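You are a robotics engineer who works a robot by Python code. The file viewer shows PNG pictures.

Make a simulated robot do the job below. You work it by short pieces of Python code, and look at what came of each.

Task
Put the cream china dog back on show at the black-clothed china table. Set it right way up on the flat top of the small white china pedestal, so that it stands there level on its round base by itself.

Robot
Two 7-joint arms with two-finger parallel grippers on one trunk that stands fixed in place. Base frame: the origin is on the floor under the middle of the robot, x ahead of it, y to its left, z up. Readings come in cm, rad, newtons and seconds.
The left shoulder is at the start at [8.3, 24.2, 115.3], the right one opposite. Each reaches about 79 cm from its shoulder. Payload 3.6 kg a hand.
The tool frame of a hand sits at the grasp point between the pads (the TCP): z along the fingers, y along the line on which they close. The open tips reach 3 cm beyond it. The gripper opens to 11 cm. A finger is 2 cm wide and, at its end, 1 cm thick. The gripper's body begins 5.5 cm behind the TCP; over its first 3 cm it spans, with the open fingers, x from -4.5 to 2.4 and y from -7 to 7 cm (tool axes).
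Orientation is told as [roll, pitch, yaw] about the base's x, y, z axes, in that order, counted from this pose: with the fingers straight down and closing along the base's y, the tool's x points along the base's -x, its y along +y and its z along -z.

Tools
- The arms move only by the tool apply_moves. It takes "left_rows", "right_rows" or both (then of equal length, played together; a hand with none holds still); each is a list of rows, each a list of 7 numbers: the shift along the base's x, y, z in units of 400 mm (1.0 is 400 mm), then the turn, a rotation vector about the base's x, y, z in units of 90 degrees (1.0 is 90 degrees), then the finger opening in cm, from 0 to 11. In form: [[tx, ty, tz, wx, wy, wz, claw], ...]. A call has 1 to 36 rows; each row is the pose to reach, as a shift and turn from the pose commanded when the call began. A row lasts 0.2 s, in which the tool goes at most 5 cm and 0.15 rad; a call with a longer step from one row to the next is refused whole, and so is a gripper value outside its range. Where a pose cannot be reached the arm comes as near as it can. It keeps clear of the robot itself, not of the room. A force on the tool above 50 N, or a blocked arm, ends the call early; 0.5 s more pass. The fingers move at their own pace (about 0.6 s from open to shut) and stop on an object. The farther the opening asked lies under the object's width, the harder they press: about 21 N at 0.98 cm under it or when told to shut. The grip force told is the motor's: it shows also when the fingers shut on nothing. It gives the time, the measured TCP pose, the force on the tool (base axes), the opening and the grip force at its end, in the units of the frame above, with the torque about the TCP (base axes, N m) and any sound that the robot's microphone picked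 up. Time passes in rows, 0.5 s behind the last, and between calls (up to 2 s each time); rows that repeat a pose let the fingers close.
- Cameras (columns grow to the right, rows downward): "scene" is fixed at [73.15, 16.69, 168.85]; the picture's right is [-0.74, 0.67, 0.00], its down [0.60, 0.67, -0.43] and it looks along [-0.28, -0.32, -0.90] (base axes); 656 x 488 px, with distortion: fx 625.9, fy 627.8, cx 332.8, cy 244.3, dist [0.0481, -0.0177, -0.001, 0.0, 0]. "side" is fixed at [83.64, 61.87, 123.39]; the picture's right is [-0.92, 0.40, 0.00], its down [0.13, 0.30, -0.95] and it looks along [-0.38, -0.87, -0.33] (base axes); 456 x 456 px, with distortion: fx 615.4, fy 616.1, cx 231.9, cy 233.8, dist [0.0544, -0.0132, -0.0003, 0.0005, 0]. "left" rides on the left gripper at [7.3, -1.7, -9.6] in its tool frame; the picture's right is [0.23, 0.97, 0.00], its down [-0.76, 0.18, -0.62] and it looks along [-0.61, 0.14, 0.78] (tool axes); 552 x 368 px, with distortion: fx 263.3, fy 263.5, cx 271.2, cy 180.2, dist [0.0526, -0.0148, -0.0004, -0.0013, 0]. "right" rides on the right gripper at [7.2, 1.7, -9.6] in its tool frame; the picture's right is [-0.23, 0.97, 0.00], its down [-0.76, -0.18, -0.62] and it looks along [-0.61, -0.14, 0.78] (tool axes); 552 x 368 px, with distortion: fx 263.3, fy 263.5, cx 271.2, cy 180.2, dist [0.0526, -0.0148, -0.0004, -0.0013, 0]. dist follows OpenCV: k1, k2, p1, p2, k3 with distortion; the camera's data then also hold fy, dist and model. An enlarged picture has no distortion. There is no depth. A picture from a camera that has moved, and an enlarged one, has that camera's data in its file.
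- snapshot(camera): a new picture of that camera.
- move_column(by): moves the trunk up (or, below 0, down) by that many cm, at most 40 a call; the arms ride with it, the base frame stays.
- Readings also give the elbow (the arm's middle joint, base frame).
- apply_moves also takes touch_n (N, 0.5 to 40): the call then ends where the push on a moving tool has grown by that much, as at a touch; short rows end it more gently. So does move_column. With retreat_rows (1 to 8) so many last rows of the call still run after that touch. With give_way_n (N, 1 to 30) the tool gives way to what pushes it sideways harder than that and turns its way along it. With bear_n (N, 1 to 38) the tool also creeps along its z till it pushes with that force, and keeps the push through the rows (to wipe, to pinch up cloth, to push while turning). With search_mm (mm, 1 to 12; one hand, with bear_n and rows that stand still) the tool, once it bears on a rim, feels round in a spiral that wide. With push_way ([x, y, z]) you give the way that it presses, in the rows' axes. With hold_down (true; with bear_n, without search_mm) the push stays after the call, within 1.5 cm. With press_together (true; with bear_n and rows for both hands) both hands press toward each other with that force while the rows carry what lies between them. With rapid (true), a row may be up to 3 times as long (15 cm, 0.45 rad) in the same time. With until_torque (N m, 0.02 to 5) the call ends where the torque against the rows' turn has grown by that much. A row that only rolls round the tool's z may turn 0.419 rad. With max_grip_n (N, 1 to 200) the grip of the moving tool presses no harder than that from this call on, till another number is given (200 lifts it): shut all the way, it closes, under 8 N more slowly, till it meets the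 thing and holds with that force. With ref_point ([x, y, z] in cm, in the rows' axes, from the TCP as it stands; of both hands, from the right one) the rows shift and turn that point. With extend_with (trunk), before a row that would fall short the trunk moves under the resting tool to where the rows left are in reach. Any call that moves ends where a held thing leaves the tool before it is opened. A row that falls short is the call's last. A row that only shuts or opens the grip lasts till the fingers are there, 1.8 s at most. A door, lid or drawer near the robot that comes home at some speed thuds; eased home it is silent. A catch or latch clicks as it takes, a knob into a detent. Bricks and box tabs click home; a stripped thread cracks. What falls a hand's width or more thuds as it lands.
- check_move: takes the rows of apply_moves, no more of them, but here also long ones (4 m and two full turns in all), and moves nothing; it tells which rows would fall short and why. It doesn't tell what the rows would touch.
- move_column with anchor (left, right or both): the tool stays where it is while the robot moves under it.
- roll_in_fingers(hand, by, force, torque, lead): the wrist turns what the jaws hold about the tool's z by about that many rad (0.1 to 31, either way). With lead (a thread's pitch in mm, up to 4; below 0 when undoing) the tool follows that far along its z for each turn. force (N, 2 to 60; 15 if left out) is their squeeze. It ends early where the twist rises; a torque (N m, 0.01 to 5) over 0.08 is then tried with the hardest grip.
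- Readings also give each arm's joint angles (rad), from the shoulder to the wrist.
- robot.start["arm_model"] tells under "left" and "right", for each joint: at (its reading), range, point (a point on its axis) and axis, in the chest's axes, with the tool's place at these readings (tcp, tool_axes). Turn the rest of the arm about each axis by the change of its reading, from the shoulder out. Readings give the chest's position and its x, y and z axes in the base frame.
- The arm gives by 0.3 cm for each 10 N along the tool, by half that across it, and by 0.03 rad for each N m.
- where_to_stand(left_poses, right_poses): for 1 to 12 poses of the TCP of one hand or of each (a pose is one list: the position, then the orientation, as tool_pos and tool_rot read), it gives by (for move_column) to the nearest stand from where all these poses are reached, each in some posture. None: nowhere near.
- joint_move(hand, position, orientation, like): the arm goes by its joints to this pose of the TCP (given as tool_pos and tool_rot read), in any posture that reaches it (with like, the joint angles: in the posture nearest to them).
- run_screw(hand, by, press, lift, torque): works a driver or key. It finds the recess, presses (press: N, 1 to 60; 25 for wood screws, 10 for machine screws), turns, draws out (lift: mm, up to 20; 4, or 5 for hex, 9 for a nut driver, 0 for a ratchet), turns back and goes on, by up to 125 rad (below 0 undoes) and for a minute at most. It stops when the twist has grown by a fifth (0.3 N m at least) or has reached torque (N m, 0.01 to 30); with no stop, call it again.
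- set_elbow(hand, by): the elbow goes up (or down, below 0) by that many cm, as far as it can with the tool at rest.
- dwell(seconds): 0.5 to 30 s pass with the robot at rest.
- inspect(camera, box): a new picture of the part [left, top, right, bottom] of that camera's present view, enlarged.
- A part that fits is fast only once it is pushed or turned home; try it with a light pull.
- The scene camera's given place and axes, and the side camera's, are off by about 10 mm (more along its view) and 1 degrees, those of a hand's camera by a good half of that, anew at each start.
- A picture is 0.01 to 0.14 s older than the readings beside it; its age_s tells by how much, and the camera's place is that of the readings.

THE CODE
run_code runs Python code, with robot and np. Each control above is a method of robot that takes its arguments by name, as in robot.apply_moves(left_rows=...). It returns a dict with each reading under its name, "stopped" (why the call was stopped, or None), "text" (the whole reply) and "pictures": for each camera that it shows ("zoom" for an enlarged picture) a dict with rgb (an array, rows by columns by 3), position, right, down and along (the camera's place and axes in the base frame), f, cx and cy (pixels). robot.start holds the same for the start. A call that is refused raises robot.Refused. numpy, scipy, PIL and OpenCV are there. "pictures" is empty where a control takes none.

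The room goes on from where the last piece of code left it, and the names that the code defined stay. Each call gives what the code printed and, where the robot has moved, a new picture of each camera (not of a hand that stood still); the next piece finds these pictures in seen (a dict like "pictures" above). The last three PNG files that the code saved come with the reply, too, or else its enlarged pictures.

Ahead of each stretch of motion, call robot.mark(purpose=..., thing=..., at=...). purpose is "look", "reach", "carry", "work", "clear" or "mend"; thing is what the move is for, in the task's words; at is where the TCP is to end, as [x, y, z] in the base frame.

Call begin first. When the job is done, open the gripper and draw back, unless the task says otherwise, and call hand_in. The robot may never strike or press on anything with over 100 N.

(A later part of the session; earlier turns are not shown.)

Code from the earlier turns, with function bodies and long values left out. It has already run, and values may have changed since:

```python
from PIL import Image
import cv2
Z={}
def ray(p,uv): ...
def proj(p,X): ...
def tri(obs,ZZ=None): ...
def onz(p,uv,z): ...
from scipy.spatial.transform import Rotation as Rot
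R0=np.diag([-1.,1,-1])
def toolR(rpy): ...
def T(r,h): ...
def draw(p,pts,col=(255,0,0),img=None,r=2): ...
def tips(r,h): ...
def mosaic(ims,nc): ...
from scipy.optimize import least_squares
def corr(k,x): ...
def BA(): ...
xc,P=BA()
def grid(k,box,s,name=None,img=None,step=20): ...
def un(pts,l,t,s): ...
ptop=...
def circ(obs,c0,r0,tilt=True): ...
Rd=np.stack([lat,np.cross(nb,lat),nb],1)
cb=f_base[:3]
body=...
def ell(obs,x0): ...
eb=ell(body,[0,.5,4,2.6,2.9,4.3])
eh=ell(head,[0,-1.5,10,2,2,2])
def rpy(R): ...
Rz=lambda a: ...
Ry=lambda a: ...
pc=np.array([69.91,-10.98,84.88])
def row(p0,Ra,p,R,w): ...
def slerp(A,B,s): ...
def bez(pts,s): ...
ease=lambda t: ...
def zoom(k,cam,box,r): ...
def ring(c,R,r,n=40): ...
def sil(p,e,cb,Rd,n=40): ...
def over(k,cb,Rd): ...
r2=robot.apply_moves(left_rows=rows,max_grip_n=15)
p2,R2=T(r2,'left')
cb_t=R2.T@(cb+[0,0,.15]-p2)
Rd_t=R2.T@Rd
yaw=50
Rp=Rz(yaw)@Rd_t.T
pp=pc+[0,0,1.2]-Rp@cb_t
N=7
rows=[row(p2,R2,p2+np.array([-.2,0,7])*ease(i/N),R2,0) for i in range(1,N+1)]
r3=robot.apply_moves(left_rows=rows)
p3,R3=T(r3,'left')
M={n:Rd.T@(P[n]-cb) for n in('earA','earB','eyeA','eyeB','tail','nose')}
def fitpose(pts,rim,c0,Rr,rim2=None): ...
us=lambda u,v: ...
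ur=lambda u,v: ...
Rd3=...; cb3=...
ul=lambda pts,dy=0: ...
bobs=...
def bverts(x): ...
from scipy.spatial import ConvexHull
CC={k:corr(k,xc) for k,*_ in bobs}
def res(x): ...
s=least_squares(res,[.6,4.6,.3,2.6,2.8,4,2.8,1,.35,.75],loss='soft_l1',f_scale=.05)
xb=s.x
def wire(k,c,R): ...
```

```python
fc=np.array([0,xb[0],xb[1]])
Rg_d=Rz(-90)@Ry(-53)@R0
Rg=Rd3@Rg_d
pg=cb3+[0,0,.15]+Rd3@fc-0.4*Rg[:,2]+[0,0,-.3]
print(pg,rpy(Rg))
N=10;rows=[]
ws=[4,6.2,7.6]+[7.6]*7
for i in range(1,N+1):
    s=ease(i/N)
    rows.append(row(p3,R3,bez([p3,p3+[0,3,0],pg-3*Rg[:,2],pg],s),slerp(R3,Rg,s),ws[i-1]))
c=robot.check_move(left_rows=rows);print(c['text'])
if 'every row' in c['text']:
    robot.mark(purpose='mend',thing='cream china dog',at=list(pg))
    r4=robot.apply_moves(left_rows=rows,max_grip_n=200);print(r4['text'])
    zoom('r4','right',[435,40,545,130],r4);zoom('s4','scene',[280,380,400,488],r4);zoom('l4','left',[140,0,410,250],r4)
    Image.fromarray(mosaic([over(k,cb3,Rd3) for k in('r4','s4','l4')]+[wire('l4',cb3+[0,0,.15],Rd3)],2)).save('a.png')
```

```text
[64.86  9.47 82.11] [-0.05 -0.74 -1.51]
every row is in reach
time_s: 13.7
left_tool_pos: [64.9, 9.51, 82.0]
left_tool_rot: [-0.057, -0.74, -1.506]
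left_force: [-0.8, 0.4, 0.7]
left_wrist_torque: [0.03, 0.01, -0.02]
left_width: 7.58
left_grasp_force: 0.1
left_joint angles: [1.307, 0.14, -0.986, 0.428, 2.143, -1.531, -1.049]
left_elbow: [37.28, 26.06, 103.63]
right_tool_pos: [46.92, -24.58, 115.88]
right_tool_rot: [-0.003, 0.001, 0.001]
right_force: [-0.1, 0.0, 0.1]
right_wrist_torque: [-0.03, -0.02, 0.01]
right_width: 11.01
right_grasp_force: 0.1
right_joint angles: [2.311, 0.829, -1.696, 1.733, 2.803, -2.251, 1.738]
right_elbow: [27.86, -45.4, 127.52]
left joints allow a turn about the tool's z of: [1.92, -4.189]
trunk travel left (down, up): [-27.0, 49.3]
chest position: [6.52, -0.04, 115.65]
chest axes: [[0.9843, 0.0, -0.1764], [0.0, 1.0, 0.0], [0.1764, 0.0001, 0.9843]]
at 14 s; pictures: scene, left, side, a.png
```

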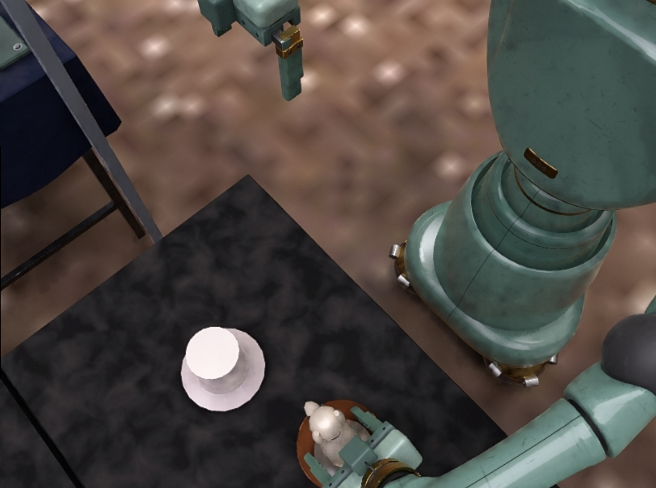

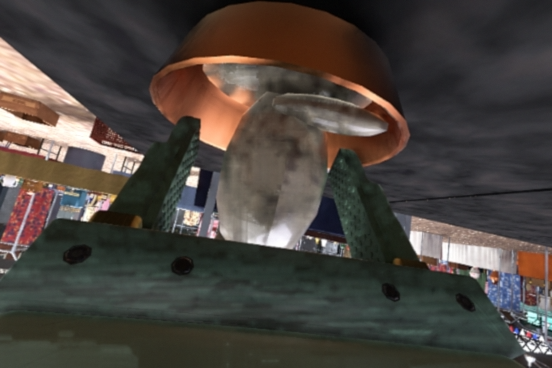

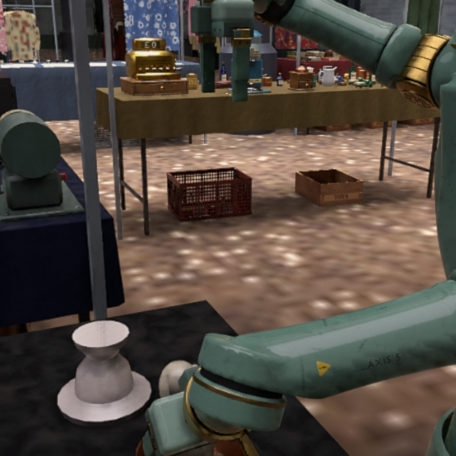

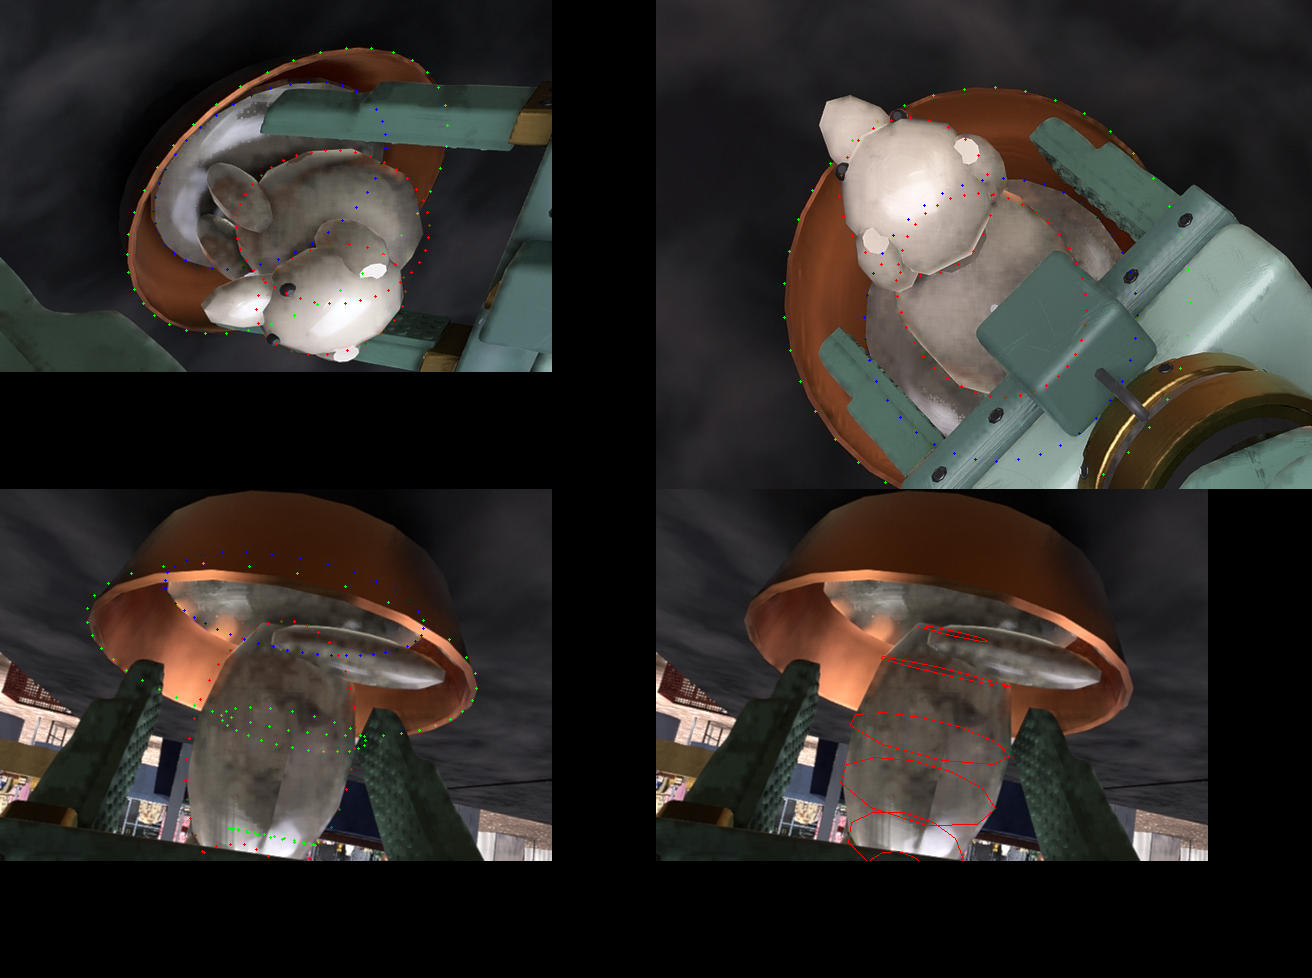

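```python
p4,R4=T(r4,'left')
robot.mark(purpose='mend',thing='cream china dog',at=list(p4))
r5=robot.apply_moves(left_rows=[[0,0,0,0,0,0,0]],max_grip_n=200)
def brief(r): print(r['time_s'],r['left_tool_pos'],r['left_tool_rot'],'F',r['left_force'],'T',r['left_wrist_torque'],'w',r['left_width'],r['left_grasp_force'],r['stopped'],[l for l in r['text'].split('\n') if 'mean' in l or 'sound' in l or 'heard' in l])
brief(r5)
zoom('l5','left',[140,0,410,250],r5);zoom('s5','scene',[280,380,400,488],r5)
if 4.2<r5['left_width']<5.3 and r5['left_grasp_force']>17:
    robot.mark(purpose='carry',thing='cream china dog',at=list(p4+[0,0,1.5]))
    N=5
    r6=robot.apply_moves(left_rows=[[0,0,1.5/40*ease(i/N),0,0,0,0] for i in range(1,N+1)]);brief(r6)
    zoom('l6','left',[140,0,410,250],r6);zoom('s6','scene',[280,380,400,488],r6)
    Image.fromarray(mosaic([Z[k]['rgb'] for k in('l5','l6','s5','s6')],2)).save('a.png')
```

```text
14.6 [64.74, 9.39, 82.24] [-0.054, -0.737, -1.507] F [-0.7, 1.6, 0.3] T [0.02, -0.01, -0.05] w 4.77 21.1 None ['left_mean force: [0.15, 0.76, 0.33]', 'right_mean force: [-0.02, 0.15, 0.14]']
15.9 [64.71, 9.33, 83.74] [-0.052, -0.733, -1.509] F [0.7, -0.7, -2.4] T [0.03, 0.0, -0.01] w 4.77 20.7 None []
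at 16 s; pictures: scene, left, side, a.png
```

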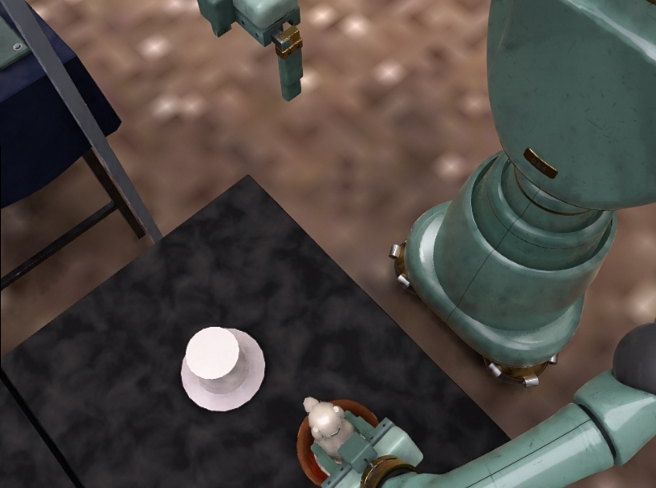

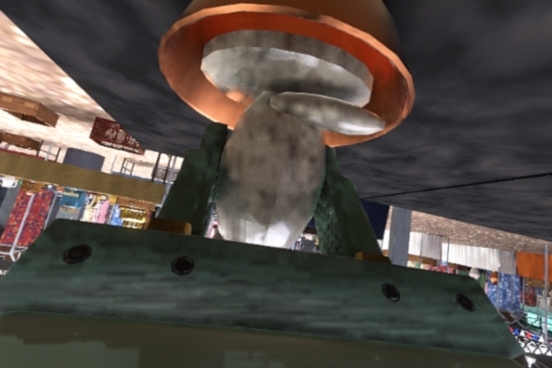

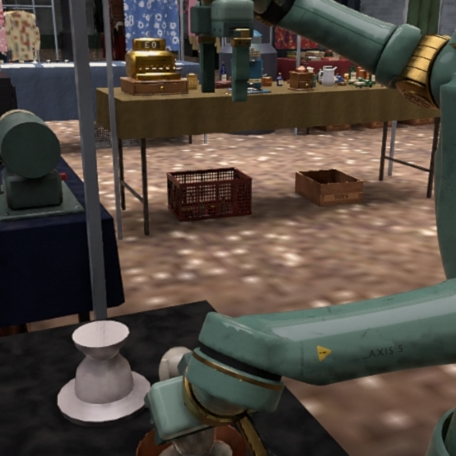

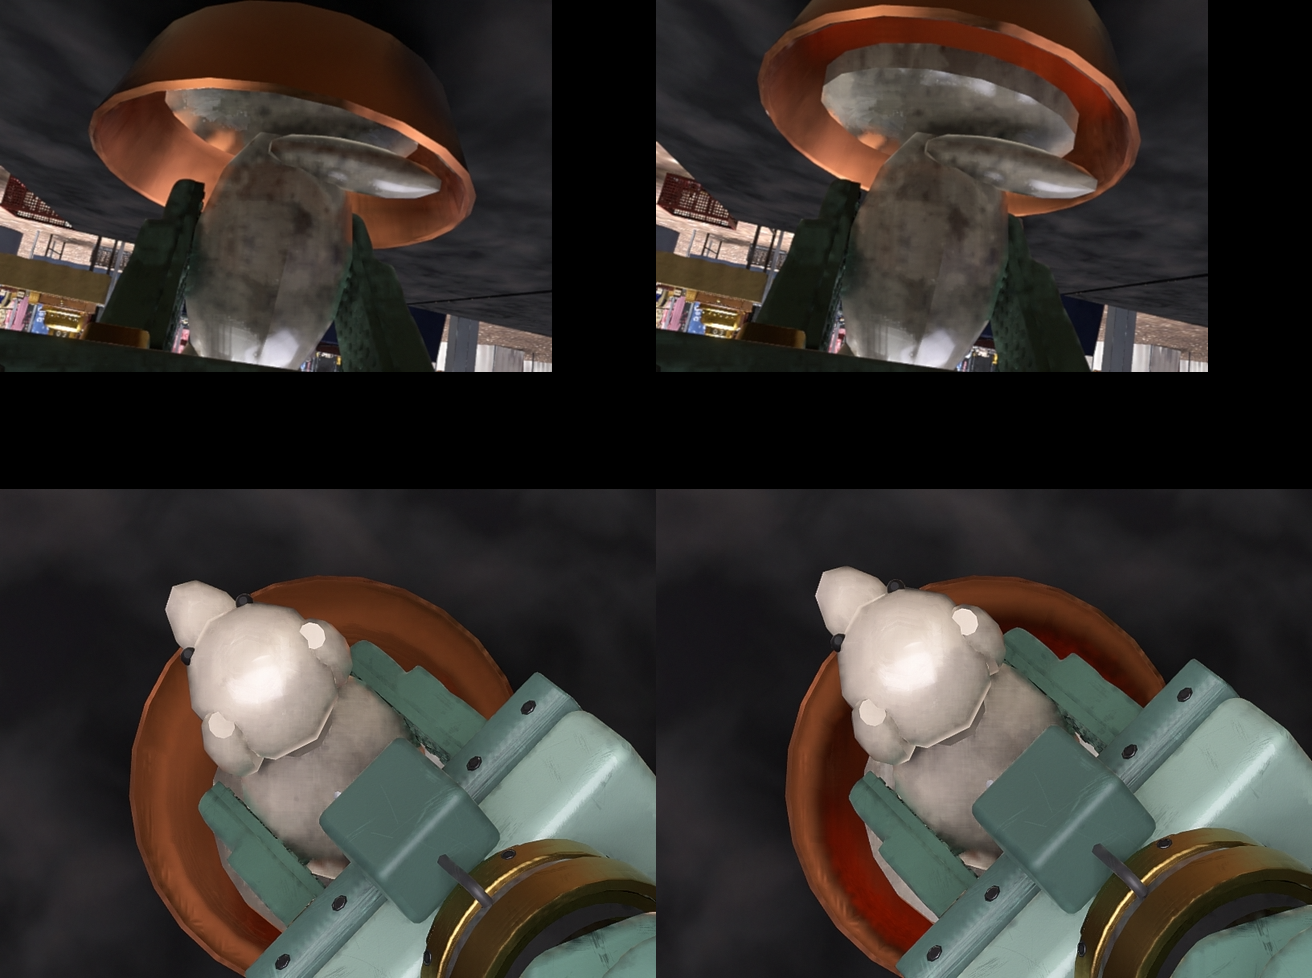

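```python
r7=robot.dwell(seconds=2);brief(r7)
zoom('l7','left',[140,0,410,250],r7);zoom('s7','scene',[280,380,400,488],r7);zoom('r7','right',[435,40,552,140],r7)
def shift(a,b,box):
    l,t,r,bb=box
    A=cv2.cvtColor(Z[a]['rgb'],cv2.COLOR_RGB2GRAY).astype(np.float32);B=cv2.cvtColor(Z[b]['rgb'],cv2.COLOR_RGB2GRAY).astype(np.float32)
    W=np.array([[1,0,l],[0,1,t]],np.float32)
    cc,W=cv2.findTransformECC(A[t:bb,l:r].copy(),B,W,cv2.MOTION_TRANSLATION,(3,100,1e-6));return W[:,2]-[l,t],round(cc,3)
for a,b in(('l5','l6'),('l6','l7')):
    print(a,b,shift(a,b,(255,135,340,185)),shift(a,b,(215,190,330,270)),shift(a,b,(220,280,320,360)))
print(shift('s6','s7',(180,100,330,250)))
zoom('l7a','left',[190,10,400,150],r7)
grid('s7',(120,60,550,479),2.5,'a.png');grid('r7',(110,25,470,360),3.2,'b.png');grid('l7a',(0,0,552,372),2.2,'c.png');
```

```text
17.9 [64.7, 9.33, 83.71] [-0.054, -0.734, -1.507] F [0.6, 0.1, -2.7] T [0.0, 0.03, 0.0] w 4.77 21.5 None ['left_mean force: [-0.05, 0.09, -2.88]', 'right_mean force: [-0.06, 0.1, -0.03]']
l5 l6 (array([0.57, 0.08]), 0.921) (array([-0.1 ,  0.04]), 0.906) (array([-0.05, -0.09]), 0.986)
l6 l7 (array([0.02, 0.2 ]), 0.985) (array([ 0.1 , -0.23]), 0.976) (array([ 0.02, -0.11]), 0.999)
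(array([0.48, 0.17]), 0.998)
at 18 s; pictures: scene, side, a.png, b.png, c.png
```

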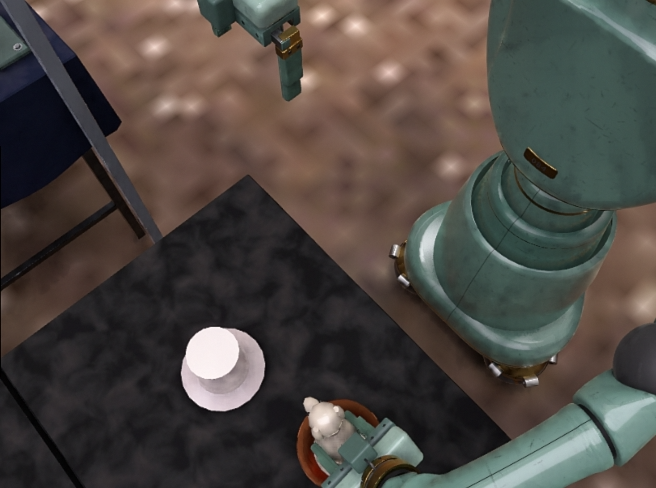

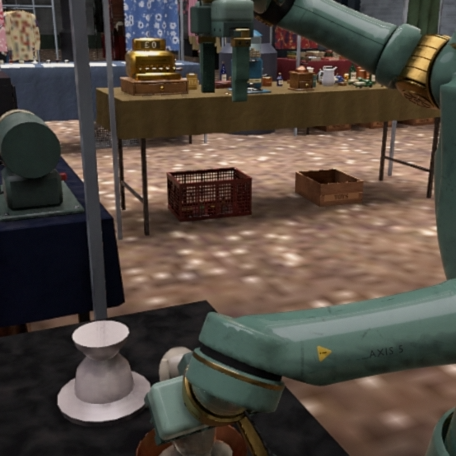

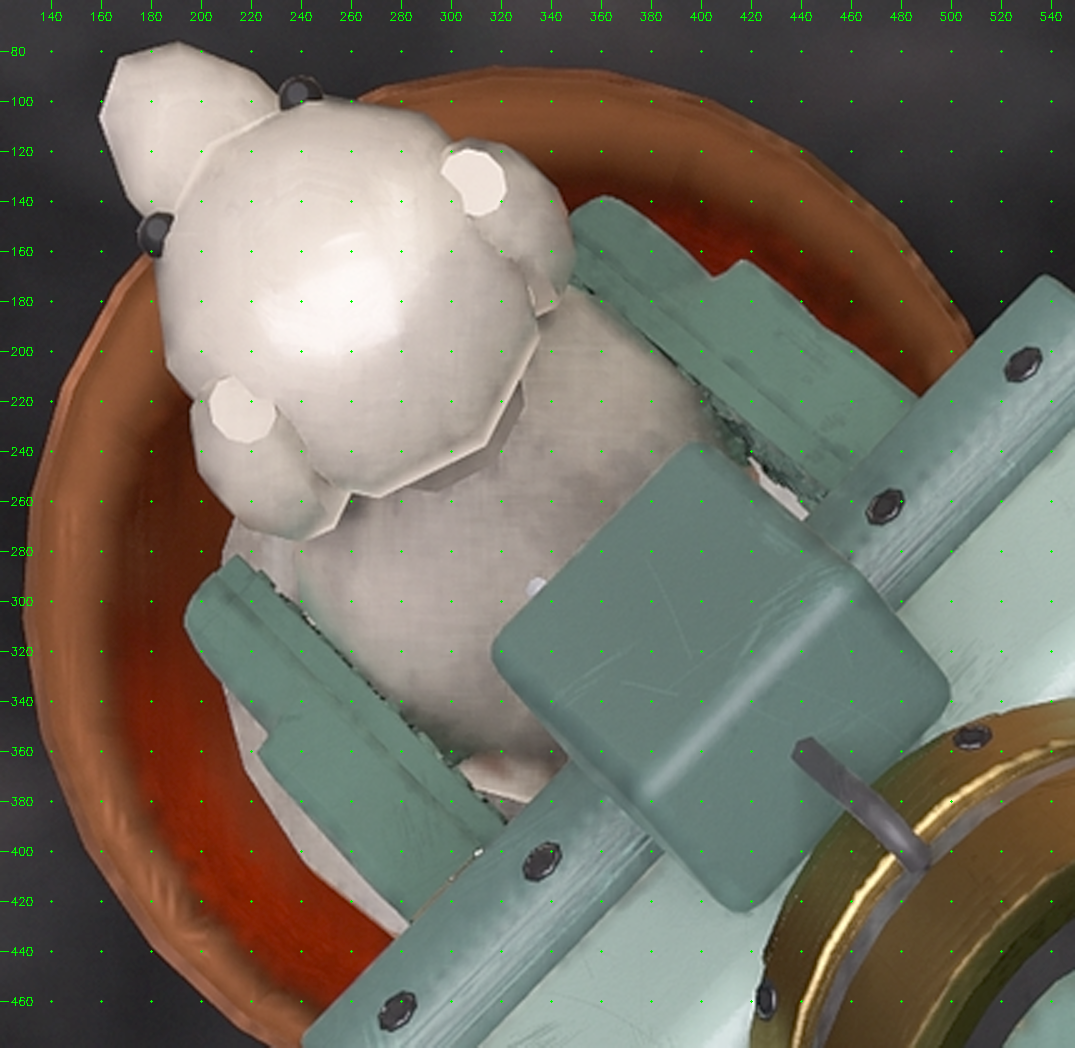

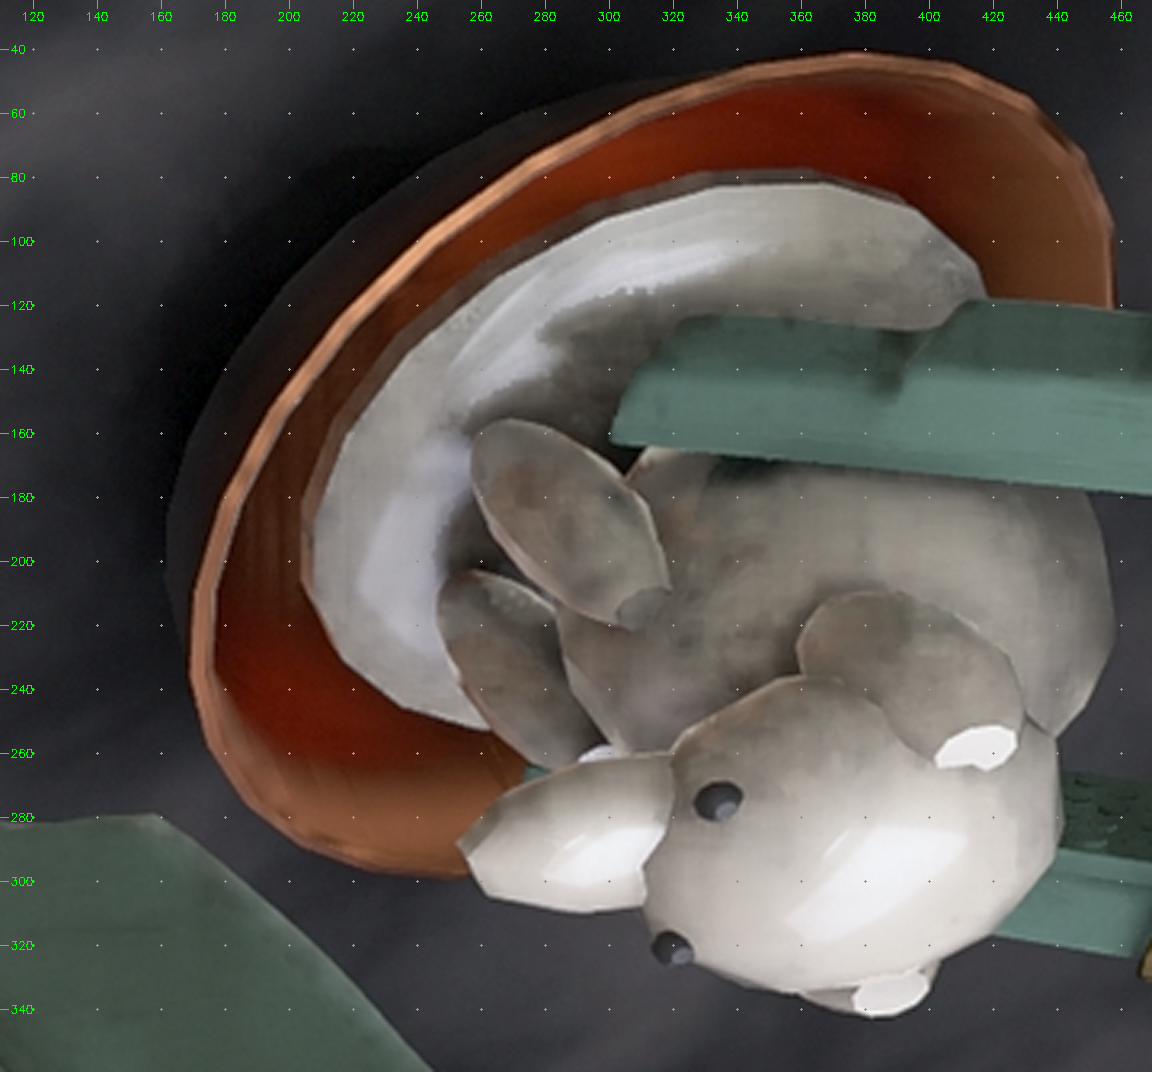

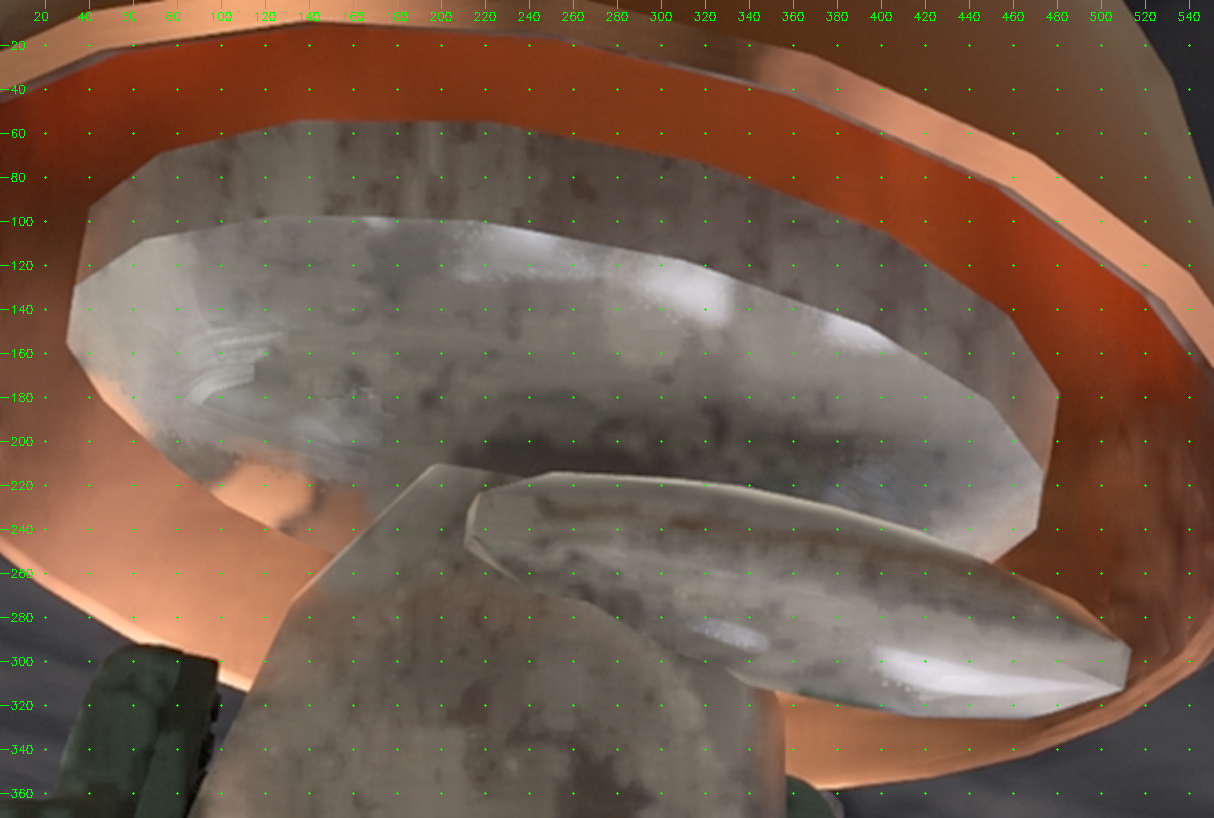

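```python
us=lambda u,v:un([(u,v)],120,60,2.5)[0];ur=lambda u,v:un([(u,v)],110,25,3.2)[0]
pts7={'earA':{'s7':us(242,410),'r7':ur(891,992)},'earB':{'s7':us(474,183),'r7':ur(976,747)},'eyeA':{'s7':us(157,234),'r7':ur(672,948)},'eyeB':{'s7':us(300,96),'r7':ur(718,801)}}
rim7={'s7':un([(222,555),(246,765),(304,860),(398,930)],120,60,2.5),'r7':un([(978,262),(918,210),(826,183),(720,187),(610,217),(502,276),(410,352),(345,437),(314,521),(316,597),(346,662),(404,708),(487,729)],110,25,3.2)}
top7=un([(67,342),(75,288),(145,240),(285,216),(478,223),(680,260),(866,326),(990,403),(1042,472),(1036,529),(104,398),(215,495)],0,0,2.2)
bot7=un([(90,208),(161,153),(301,120),(492,122),(700,160),(886,232),(1010,316),(1058,392)],0,0,2.2)
cb7,Rd7=fitpose(pts7,rim7,cb3+[0,0,1.5],Rd3)
p7,R7=T(r7,'left')
C=corr('l7a',xc)
def res(x):
    n=Rd7@np.array([x[3],x[4],1]);n/=np.linalg.norm(n);r=[]
    for pts,c,rad in((top7,x[:3],4.17),(bot7,x[:3]-n*x[5],x[6])):
        for uv in pts:
            o,d=ray(C,uv);X=o+d*((c-o)@n)/(d@n);r.append(np.linalg.norm(X-c)-rad)
    return np.array(r+[x[3]*2,x[4]*2])
s=least_squares(res,np.r_[cb7,0,0,.6,4.2]);print(s.x,np.degrees(s.x[3:5]),res(s.x).std());hb=s.x[5]
cb_t=R7.T@((cb7+s.x[:3])/2-p7);Rd_t=R7.T@Rd7
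yaw=45
Rp=Rz(yaw)@Rd_t.T
pp=pc+[0,0,hb+.15]-Rp@cb_t
ph=pp+[0,0,2.5]
N=28;rows=[];ctl=[p7,p7+[0,0,11],p7+[0,0,13],ph+[0,0,3],ph]
for i in range(1,N+1):
    s_=ease(i/N);p=bez(ctl,s_);q=ease(np.clip((i/N-.18)/.72,0,1));R=slerp(R7,Rp,q)
    rows.append(row(p7,R7,p,R,0))
    B=ring(p+R@cb_t-hb*(R@Rd_t)[:,2],R@Rd_t,4.3)
    print(i,p,'low %.1f'%B[:,2].min(),'gap %.1f'%(np.linalg.norm(B.mean(0)[:2]-pc[:2])-7.9),'wrist %.1f'%np.linalg.norm(p-26.5*R[:,2]-[8.3,24.2,115.3]))
print(robot.check_move(left_rows=rows+[row(p7,R7,pp-[0,0,1],Rp,0),row(p7,R7,pp-10*Rp[:,2],Rp,0)])['text'],pp)
```

```text
[64.49  9.41 78.74] [10.7   2.14  1.45] 0.02480867961474992
[64.58  9.07 78.94 -0.01  0.03  0.58  4.24] [-0.66  1.54] 0.0363892978689544
1 [64.7   9.33 83.87] low 77.6 gap 13.1 wrist 58.0
2 [64.7   9.33 84.34] low 78.1 gap 13.1 wrist 57.9
3 [64.7   9.33 85.06] low 78.8 gap 13.1 wrist 57.8
4 [64.7   9.32 85.99] low 79.7 gap 13.1 wrist 57.6
5 [64.71  9.29 87.05] low 80.8 gap 13.1 wrist 57.4
6 [64.73  9.21 88.19] low 81.9 gap 13.0 wrist 57.2
7 [64.76  9.07 89.36] low 83.1 gap 12.8 wrist 56.8
8 [64.82  8.81 90.49] low 84.3 gap 12.5 wrist 56.2
9 [64.91  8.4  91.56] low 85.4 gap 12.1 wrist 55.5
10 [65.05  7.81 92.52] low 86.4 gap 11.4 wrist 54.8
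11 [65.23  7.   93.35] low 87.3 gap 10.5 wrist 54.0
12 [65.47  5.96 94.04] low 88.0 gap 9.4 wrist 53.2
13 [65.77  4.68 94.57] low 88.6 gap 8.0 wrist 52.3
14 [66.11  3.2  94.95] low 89.0 gap 6.4 wrist 51.6
15 [66.48  1.55 95.19] low 89.3 gap 4.6 wrist 51.0
16 [66.89 -0.21 95.29] low 89.5 gap 2.8 wrist 50.4
17 [67.3  -2.   95.28] low 89.6 gap 0.9 wrist 50.1
18 [67.7  -3.75 95.17] low 89.5 gap -1.0 wrist 49.9
19 [68.07 -5.37 94.97] low 89.4 gap -2.7 wrist 49.8
20 [68.4  -6.8  94.72] low 89.2 gap -4.2 wrist 49.8
21 [68.67 -7.98 94.43] low 89.0 gap -5.5 wrist 49.9
22 [68.88 -8.9  94.11] low 88.7 gap -6.4 wrist 50.0
23 [69.03 -9.55 93.8 ] low 88.4 gap -7.1 wrist 50.1
24 [69.12 -9.96 93.51] low 88.1 gap -7.6 wrist 50.2
25 [ 69.17 -10.17  93.25] low 87.9 gap -7.8 wrist 50.3
26 [ 69.19 -10.27  93.05] low 87.7 gap -7.9 wrist 50.3
27 [ 69.2  -10.29  92.93] low 87.6 gap -7.9 wrist 50.4
28 [ 69.2  -10.29  92.88] low 87.5 gap -7.9 wrist 50.4
every row is in reach [ 69.2  -10.29  90.38]
at 18 s; pictures: scene, side
```

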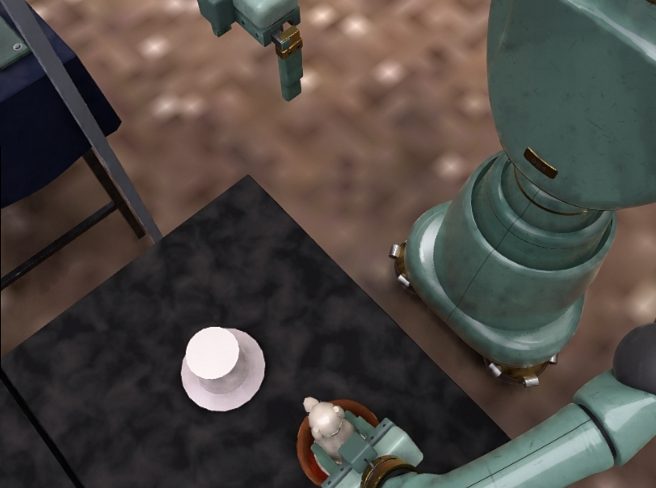

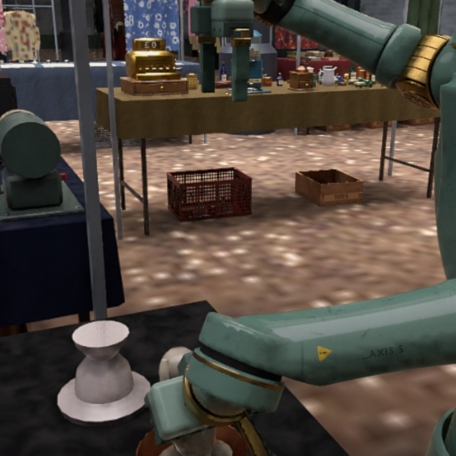

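```python
robot.mark(purpose='carry',thing='cream china dog',at=list(pp))
r8=robot.apply_moves(left_rows=rows);print(r8['text'])
p8,R8=T(r8,'left');print(ph,np.degrees(Rot.from_matrix(Rp@R8.T).as_rotvec()))
zoom('l8','left',[140,0,410,250],r8);zoom('s8','scene',[150,285,280,415],r8);zoom('d8','side',[20,180,180,430],r8);zoom('d8a','side',[55,275,145,365],r8);zoom('r8','right',[320,92,460,225],r8)
try: print(shift('l7','l8',(255,135,340,185)),shift('l7','l8',(215,190,330,270)))
except Exception as e: print(e)
c8,Rd8=p8+R8@cb_t,R8@Rd_t
Image.fromarray(mosaic([over(k,c8,Rd8) for k in('l8','s8','d8','r8')],2)).save('a.png')
grid('d8a',(0,0,456,456),2.4,'b.png',img=over('d8a',c8,Rd8));
```

```text
time_s: 23.6
left_tool_pos: [69.25, -10.29, 92.78]
left_tool_rot: [0.001, -0.922, -0.787]
left_force: [-0.5, -0.1, -2.4]
left_wrist_torque: [0.04, -0.01, -0.01]
left_width: 4.77
left_grasp_force: 21.2
left_joint angles: [1.395, -0.023, -1.267, 0.895, 1.208, -0.768, 0.319]
left_elbow: [37.84, 20.56, 105.56]
right_tool_pos: [46.95, -24.61, 115.85]
right_tool_rot: [-0.001, 0.001, 0.001]
right_force: [0.0, -0.7, -0.3]
right_wrist_torque: [0.03, -0.02, 0.02]
right_width: 11.01
right_grasp_force: 0.0
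right_joint angles: [2.309, 0.829, -1.696, 1.735, 2.803, -2.251, 1.737]
right_elbow: [27.86, -45.4, 127.52]
left joints allow a turn about the tool's z of: [3.316, -3.142]
trunk travel left (down, up): [-27.0, 49.3]
chest position: [6.54, -0.07, 115.67]
chest axes: [[0.9843, 0.0, -0.1764], [0.0, 1.0, 0.0002], [0.1764, -0.0002, 0.9843]]
[ 69.2  -10.29  92.88] [-0.13  0.17  0.14]
OpenCV(4.12.0) /io/opencv/modules/video/src/ecc.cpp:589: error: (-7:Iterations do not converge) The algorithm stopped before its convergence. The correlation is going to be minimized. Images may be uncorrelated or non-overlapped in function 'findTransformECC'
at 24 s; pictures: scene, left, side, a.png, b.png
```

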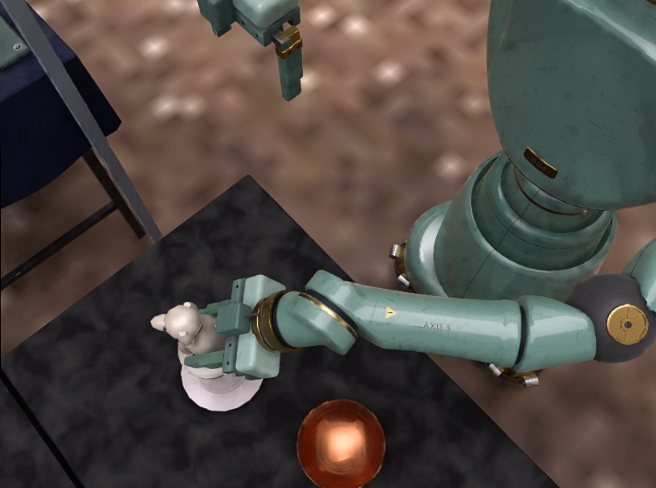

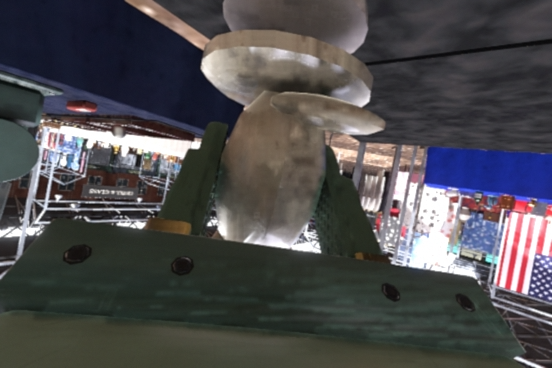

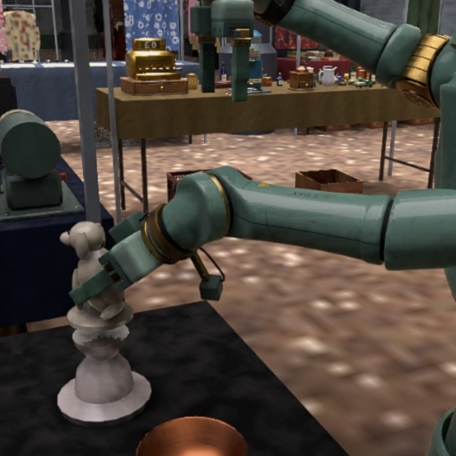

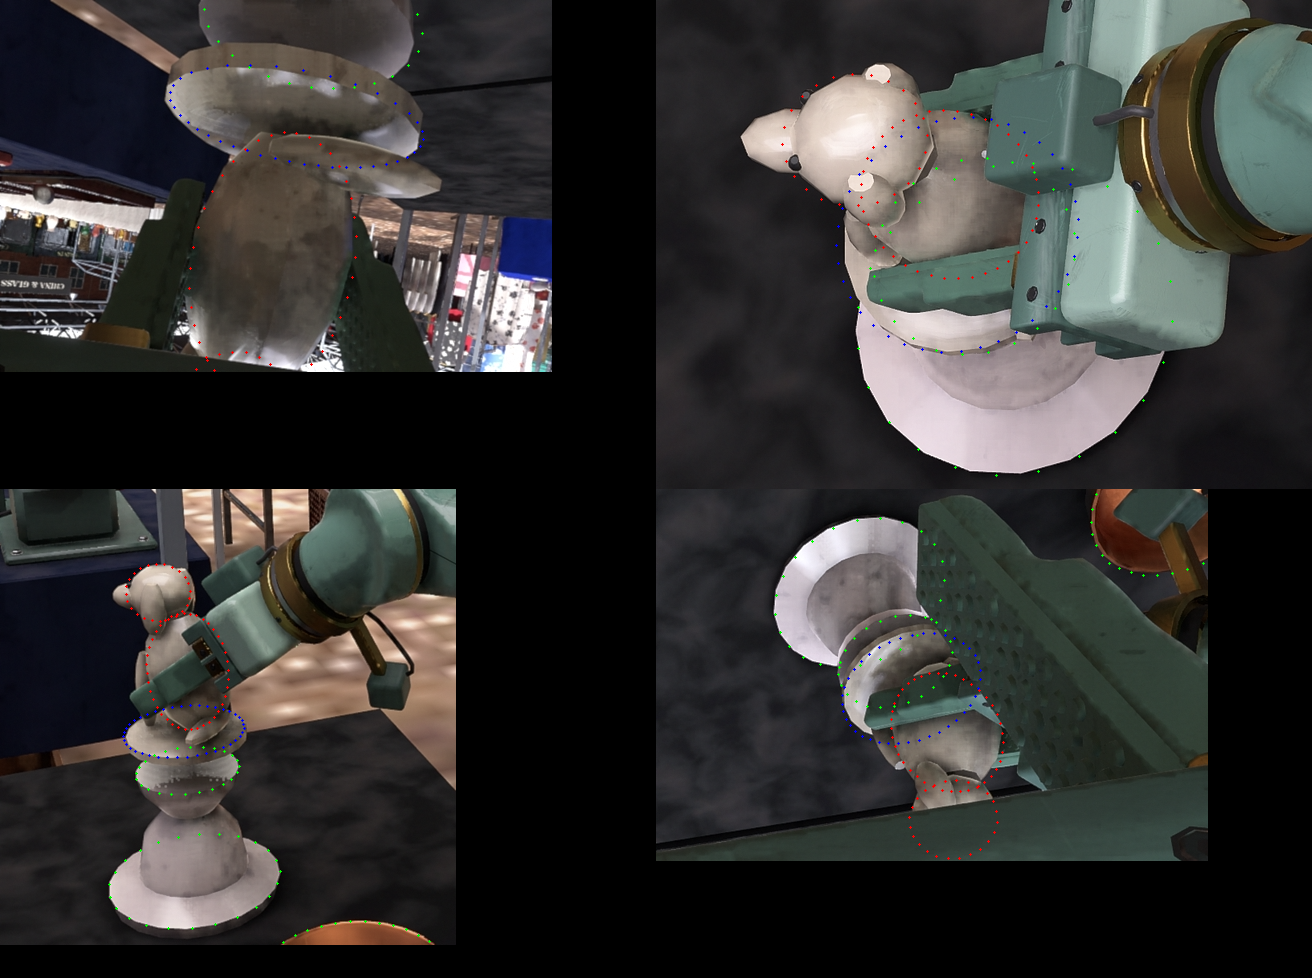

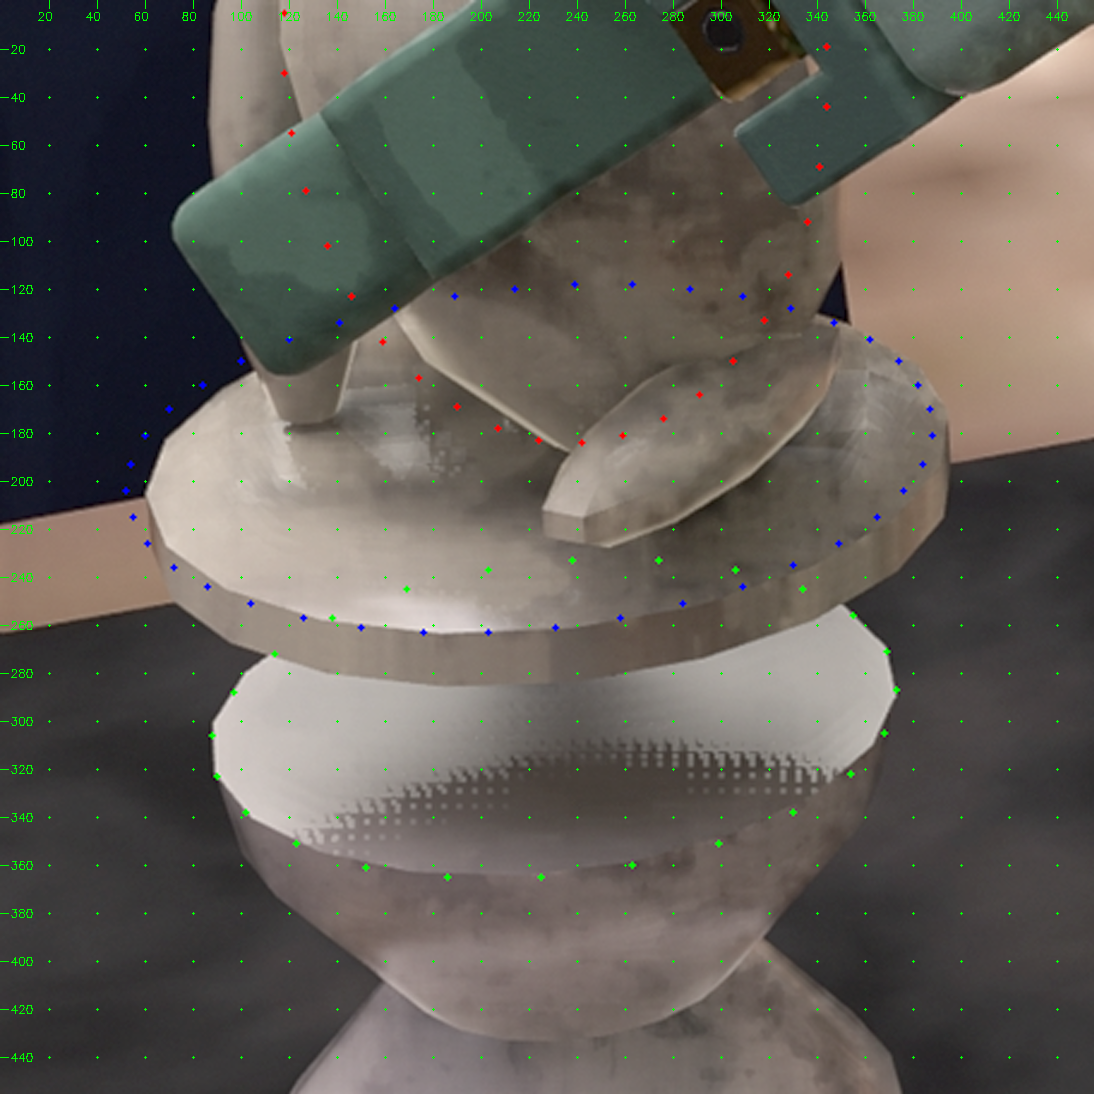

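```python
pts8={'earA':{'s8':(861-656,182)},'earB':{'s8':(878-656,73)},'eyeA':{'s8':(795-656,162)},'eyeB':{'s8':(807-656,96)}}
rim8={'d8a':un([(146,495),(165,440),(222,390),(168,548),(230,592),(328,620),(450,633),(580,627),(706,604),(818,566),(898,518),(946,462),(946,410),(912,362),(842,322)],0,0,2.4),
's8':[(845-656,230),(846-656,262),(857-656,294),(880-656,321),(910-656,341),(945-656,350),(985-656,348)],
'r8':[(844-656,700-489),(847-656,682-489),(860-656,663-489),(878-656,646-489),(900-656,634-489),(922-656,630-489),(850-656,720-489)]}
cb8,Rd8=fitpose(pts8,rim8,c8,R8@Rd_t)
o=dict(ptop);o['d8a']=un([(212,722),(218,775),(255,820),(328,853),(425,870),(540,874),(655,862),(760,830),(830,785),(875,742),(896,695),(885,647),(245,672)],0,0,2.4)
f=circ(o,pc,3.6,False)
print('offset',pc-cb8,'gap',cb8[2]-hb-pc[2],Rd8[:,2])
Image.fromarray(mosaic([over(k,cb8,Rd8) for k in('d8a','s8','r8')],2)).save('a.png')
```

```text
[ 69.78 -10.82  88.  ] [ 0.23 -0.39 44.83] 0.03121055752614691
c [ 69.93 -10.99  84.91] r 3.61 tilt deg [0. 0.] rms 0.066
offset [ 0.13 -0.16 -3.12] gap 2.533211259750388 [-0.   -0.01  1.  ]
at 24 s; pictures: a.png
```

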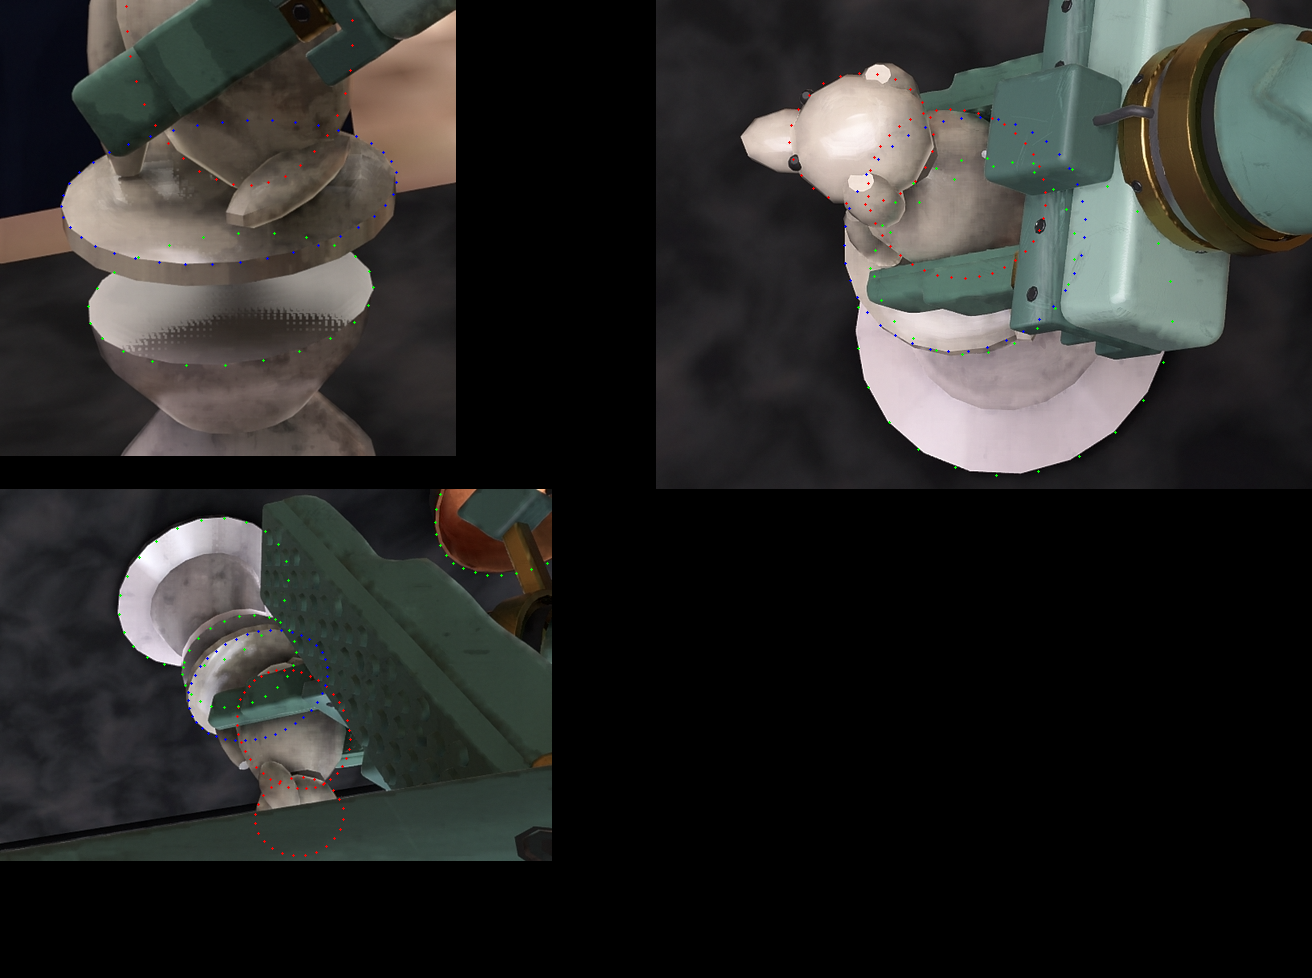

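```python
dz=[.3,.8,1.3,1.7,2.0,2.2,2.35,2.47,2.57,2.67,2.77,2.87,2.97]
rows=[[.13*min(d/2,1)/40,-.16*min(d/2,1)/40,-d/40,0,0,0,0] for d in dz]
robot.mark(purpose='carry',thing='cream china dog',at=list(p8+[.13,-.16,-2.55]))
r9=robot.apply_moves(left_rows=rows,touch_n=2.5);brief(r9)
zoom('d9a','side',[55,275,145,365],r9);zoom('s9','scene',[150,285,280,415],r9);zoom('l9','left',[140,0,410,250],r9)
ct=pc+[0,0,hb]
Image.fromarray(mosaic([over(k,ct,Rz(45)) for k in('d9a','s9','l9')],2)).save('a.png')
```

```text
26.4 [69.39, -10.23, 90.34] [0.001, -0.922, -0.787] F [-0.7, 0.0, -2.6] T [0.01, 0.02, 0.04] w 4.77 20.8 stopped in row 12 (left hand): the force on the tool changed by as much as was asked; the commanded pose now lies on the row's line, as far along as the tool got []
at 26 s; pictures: scene, left, side, a.png
```

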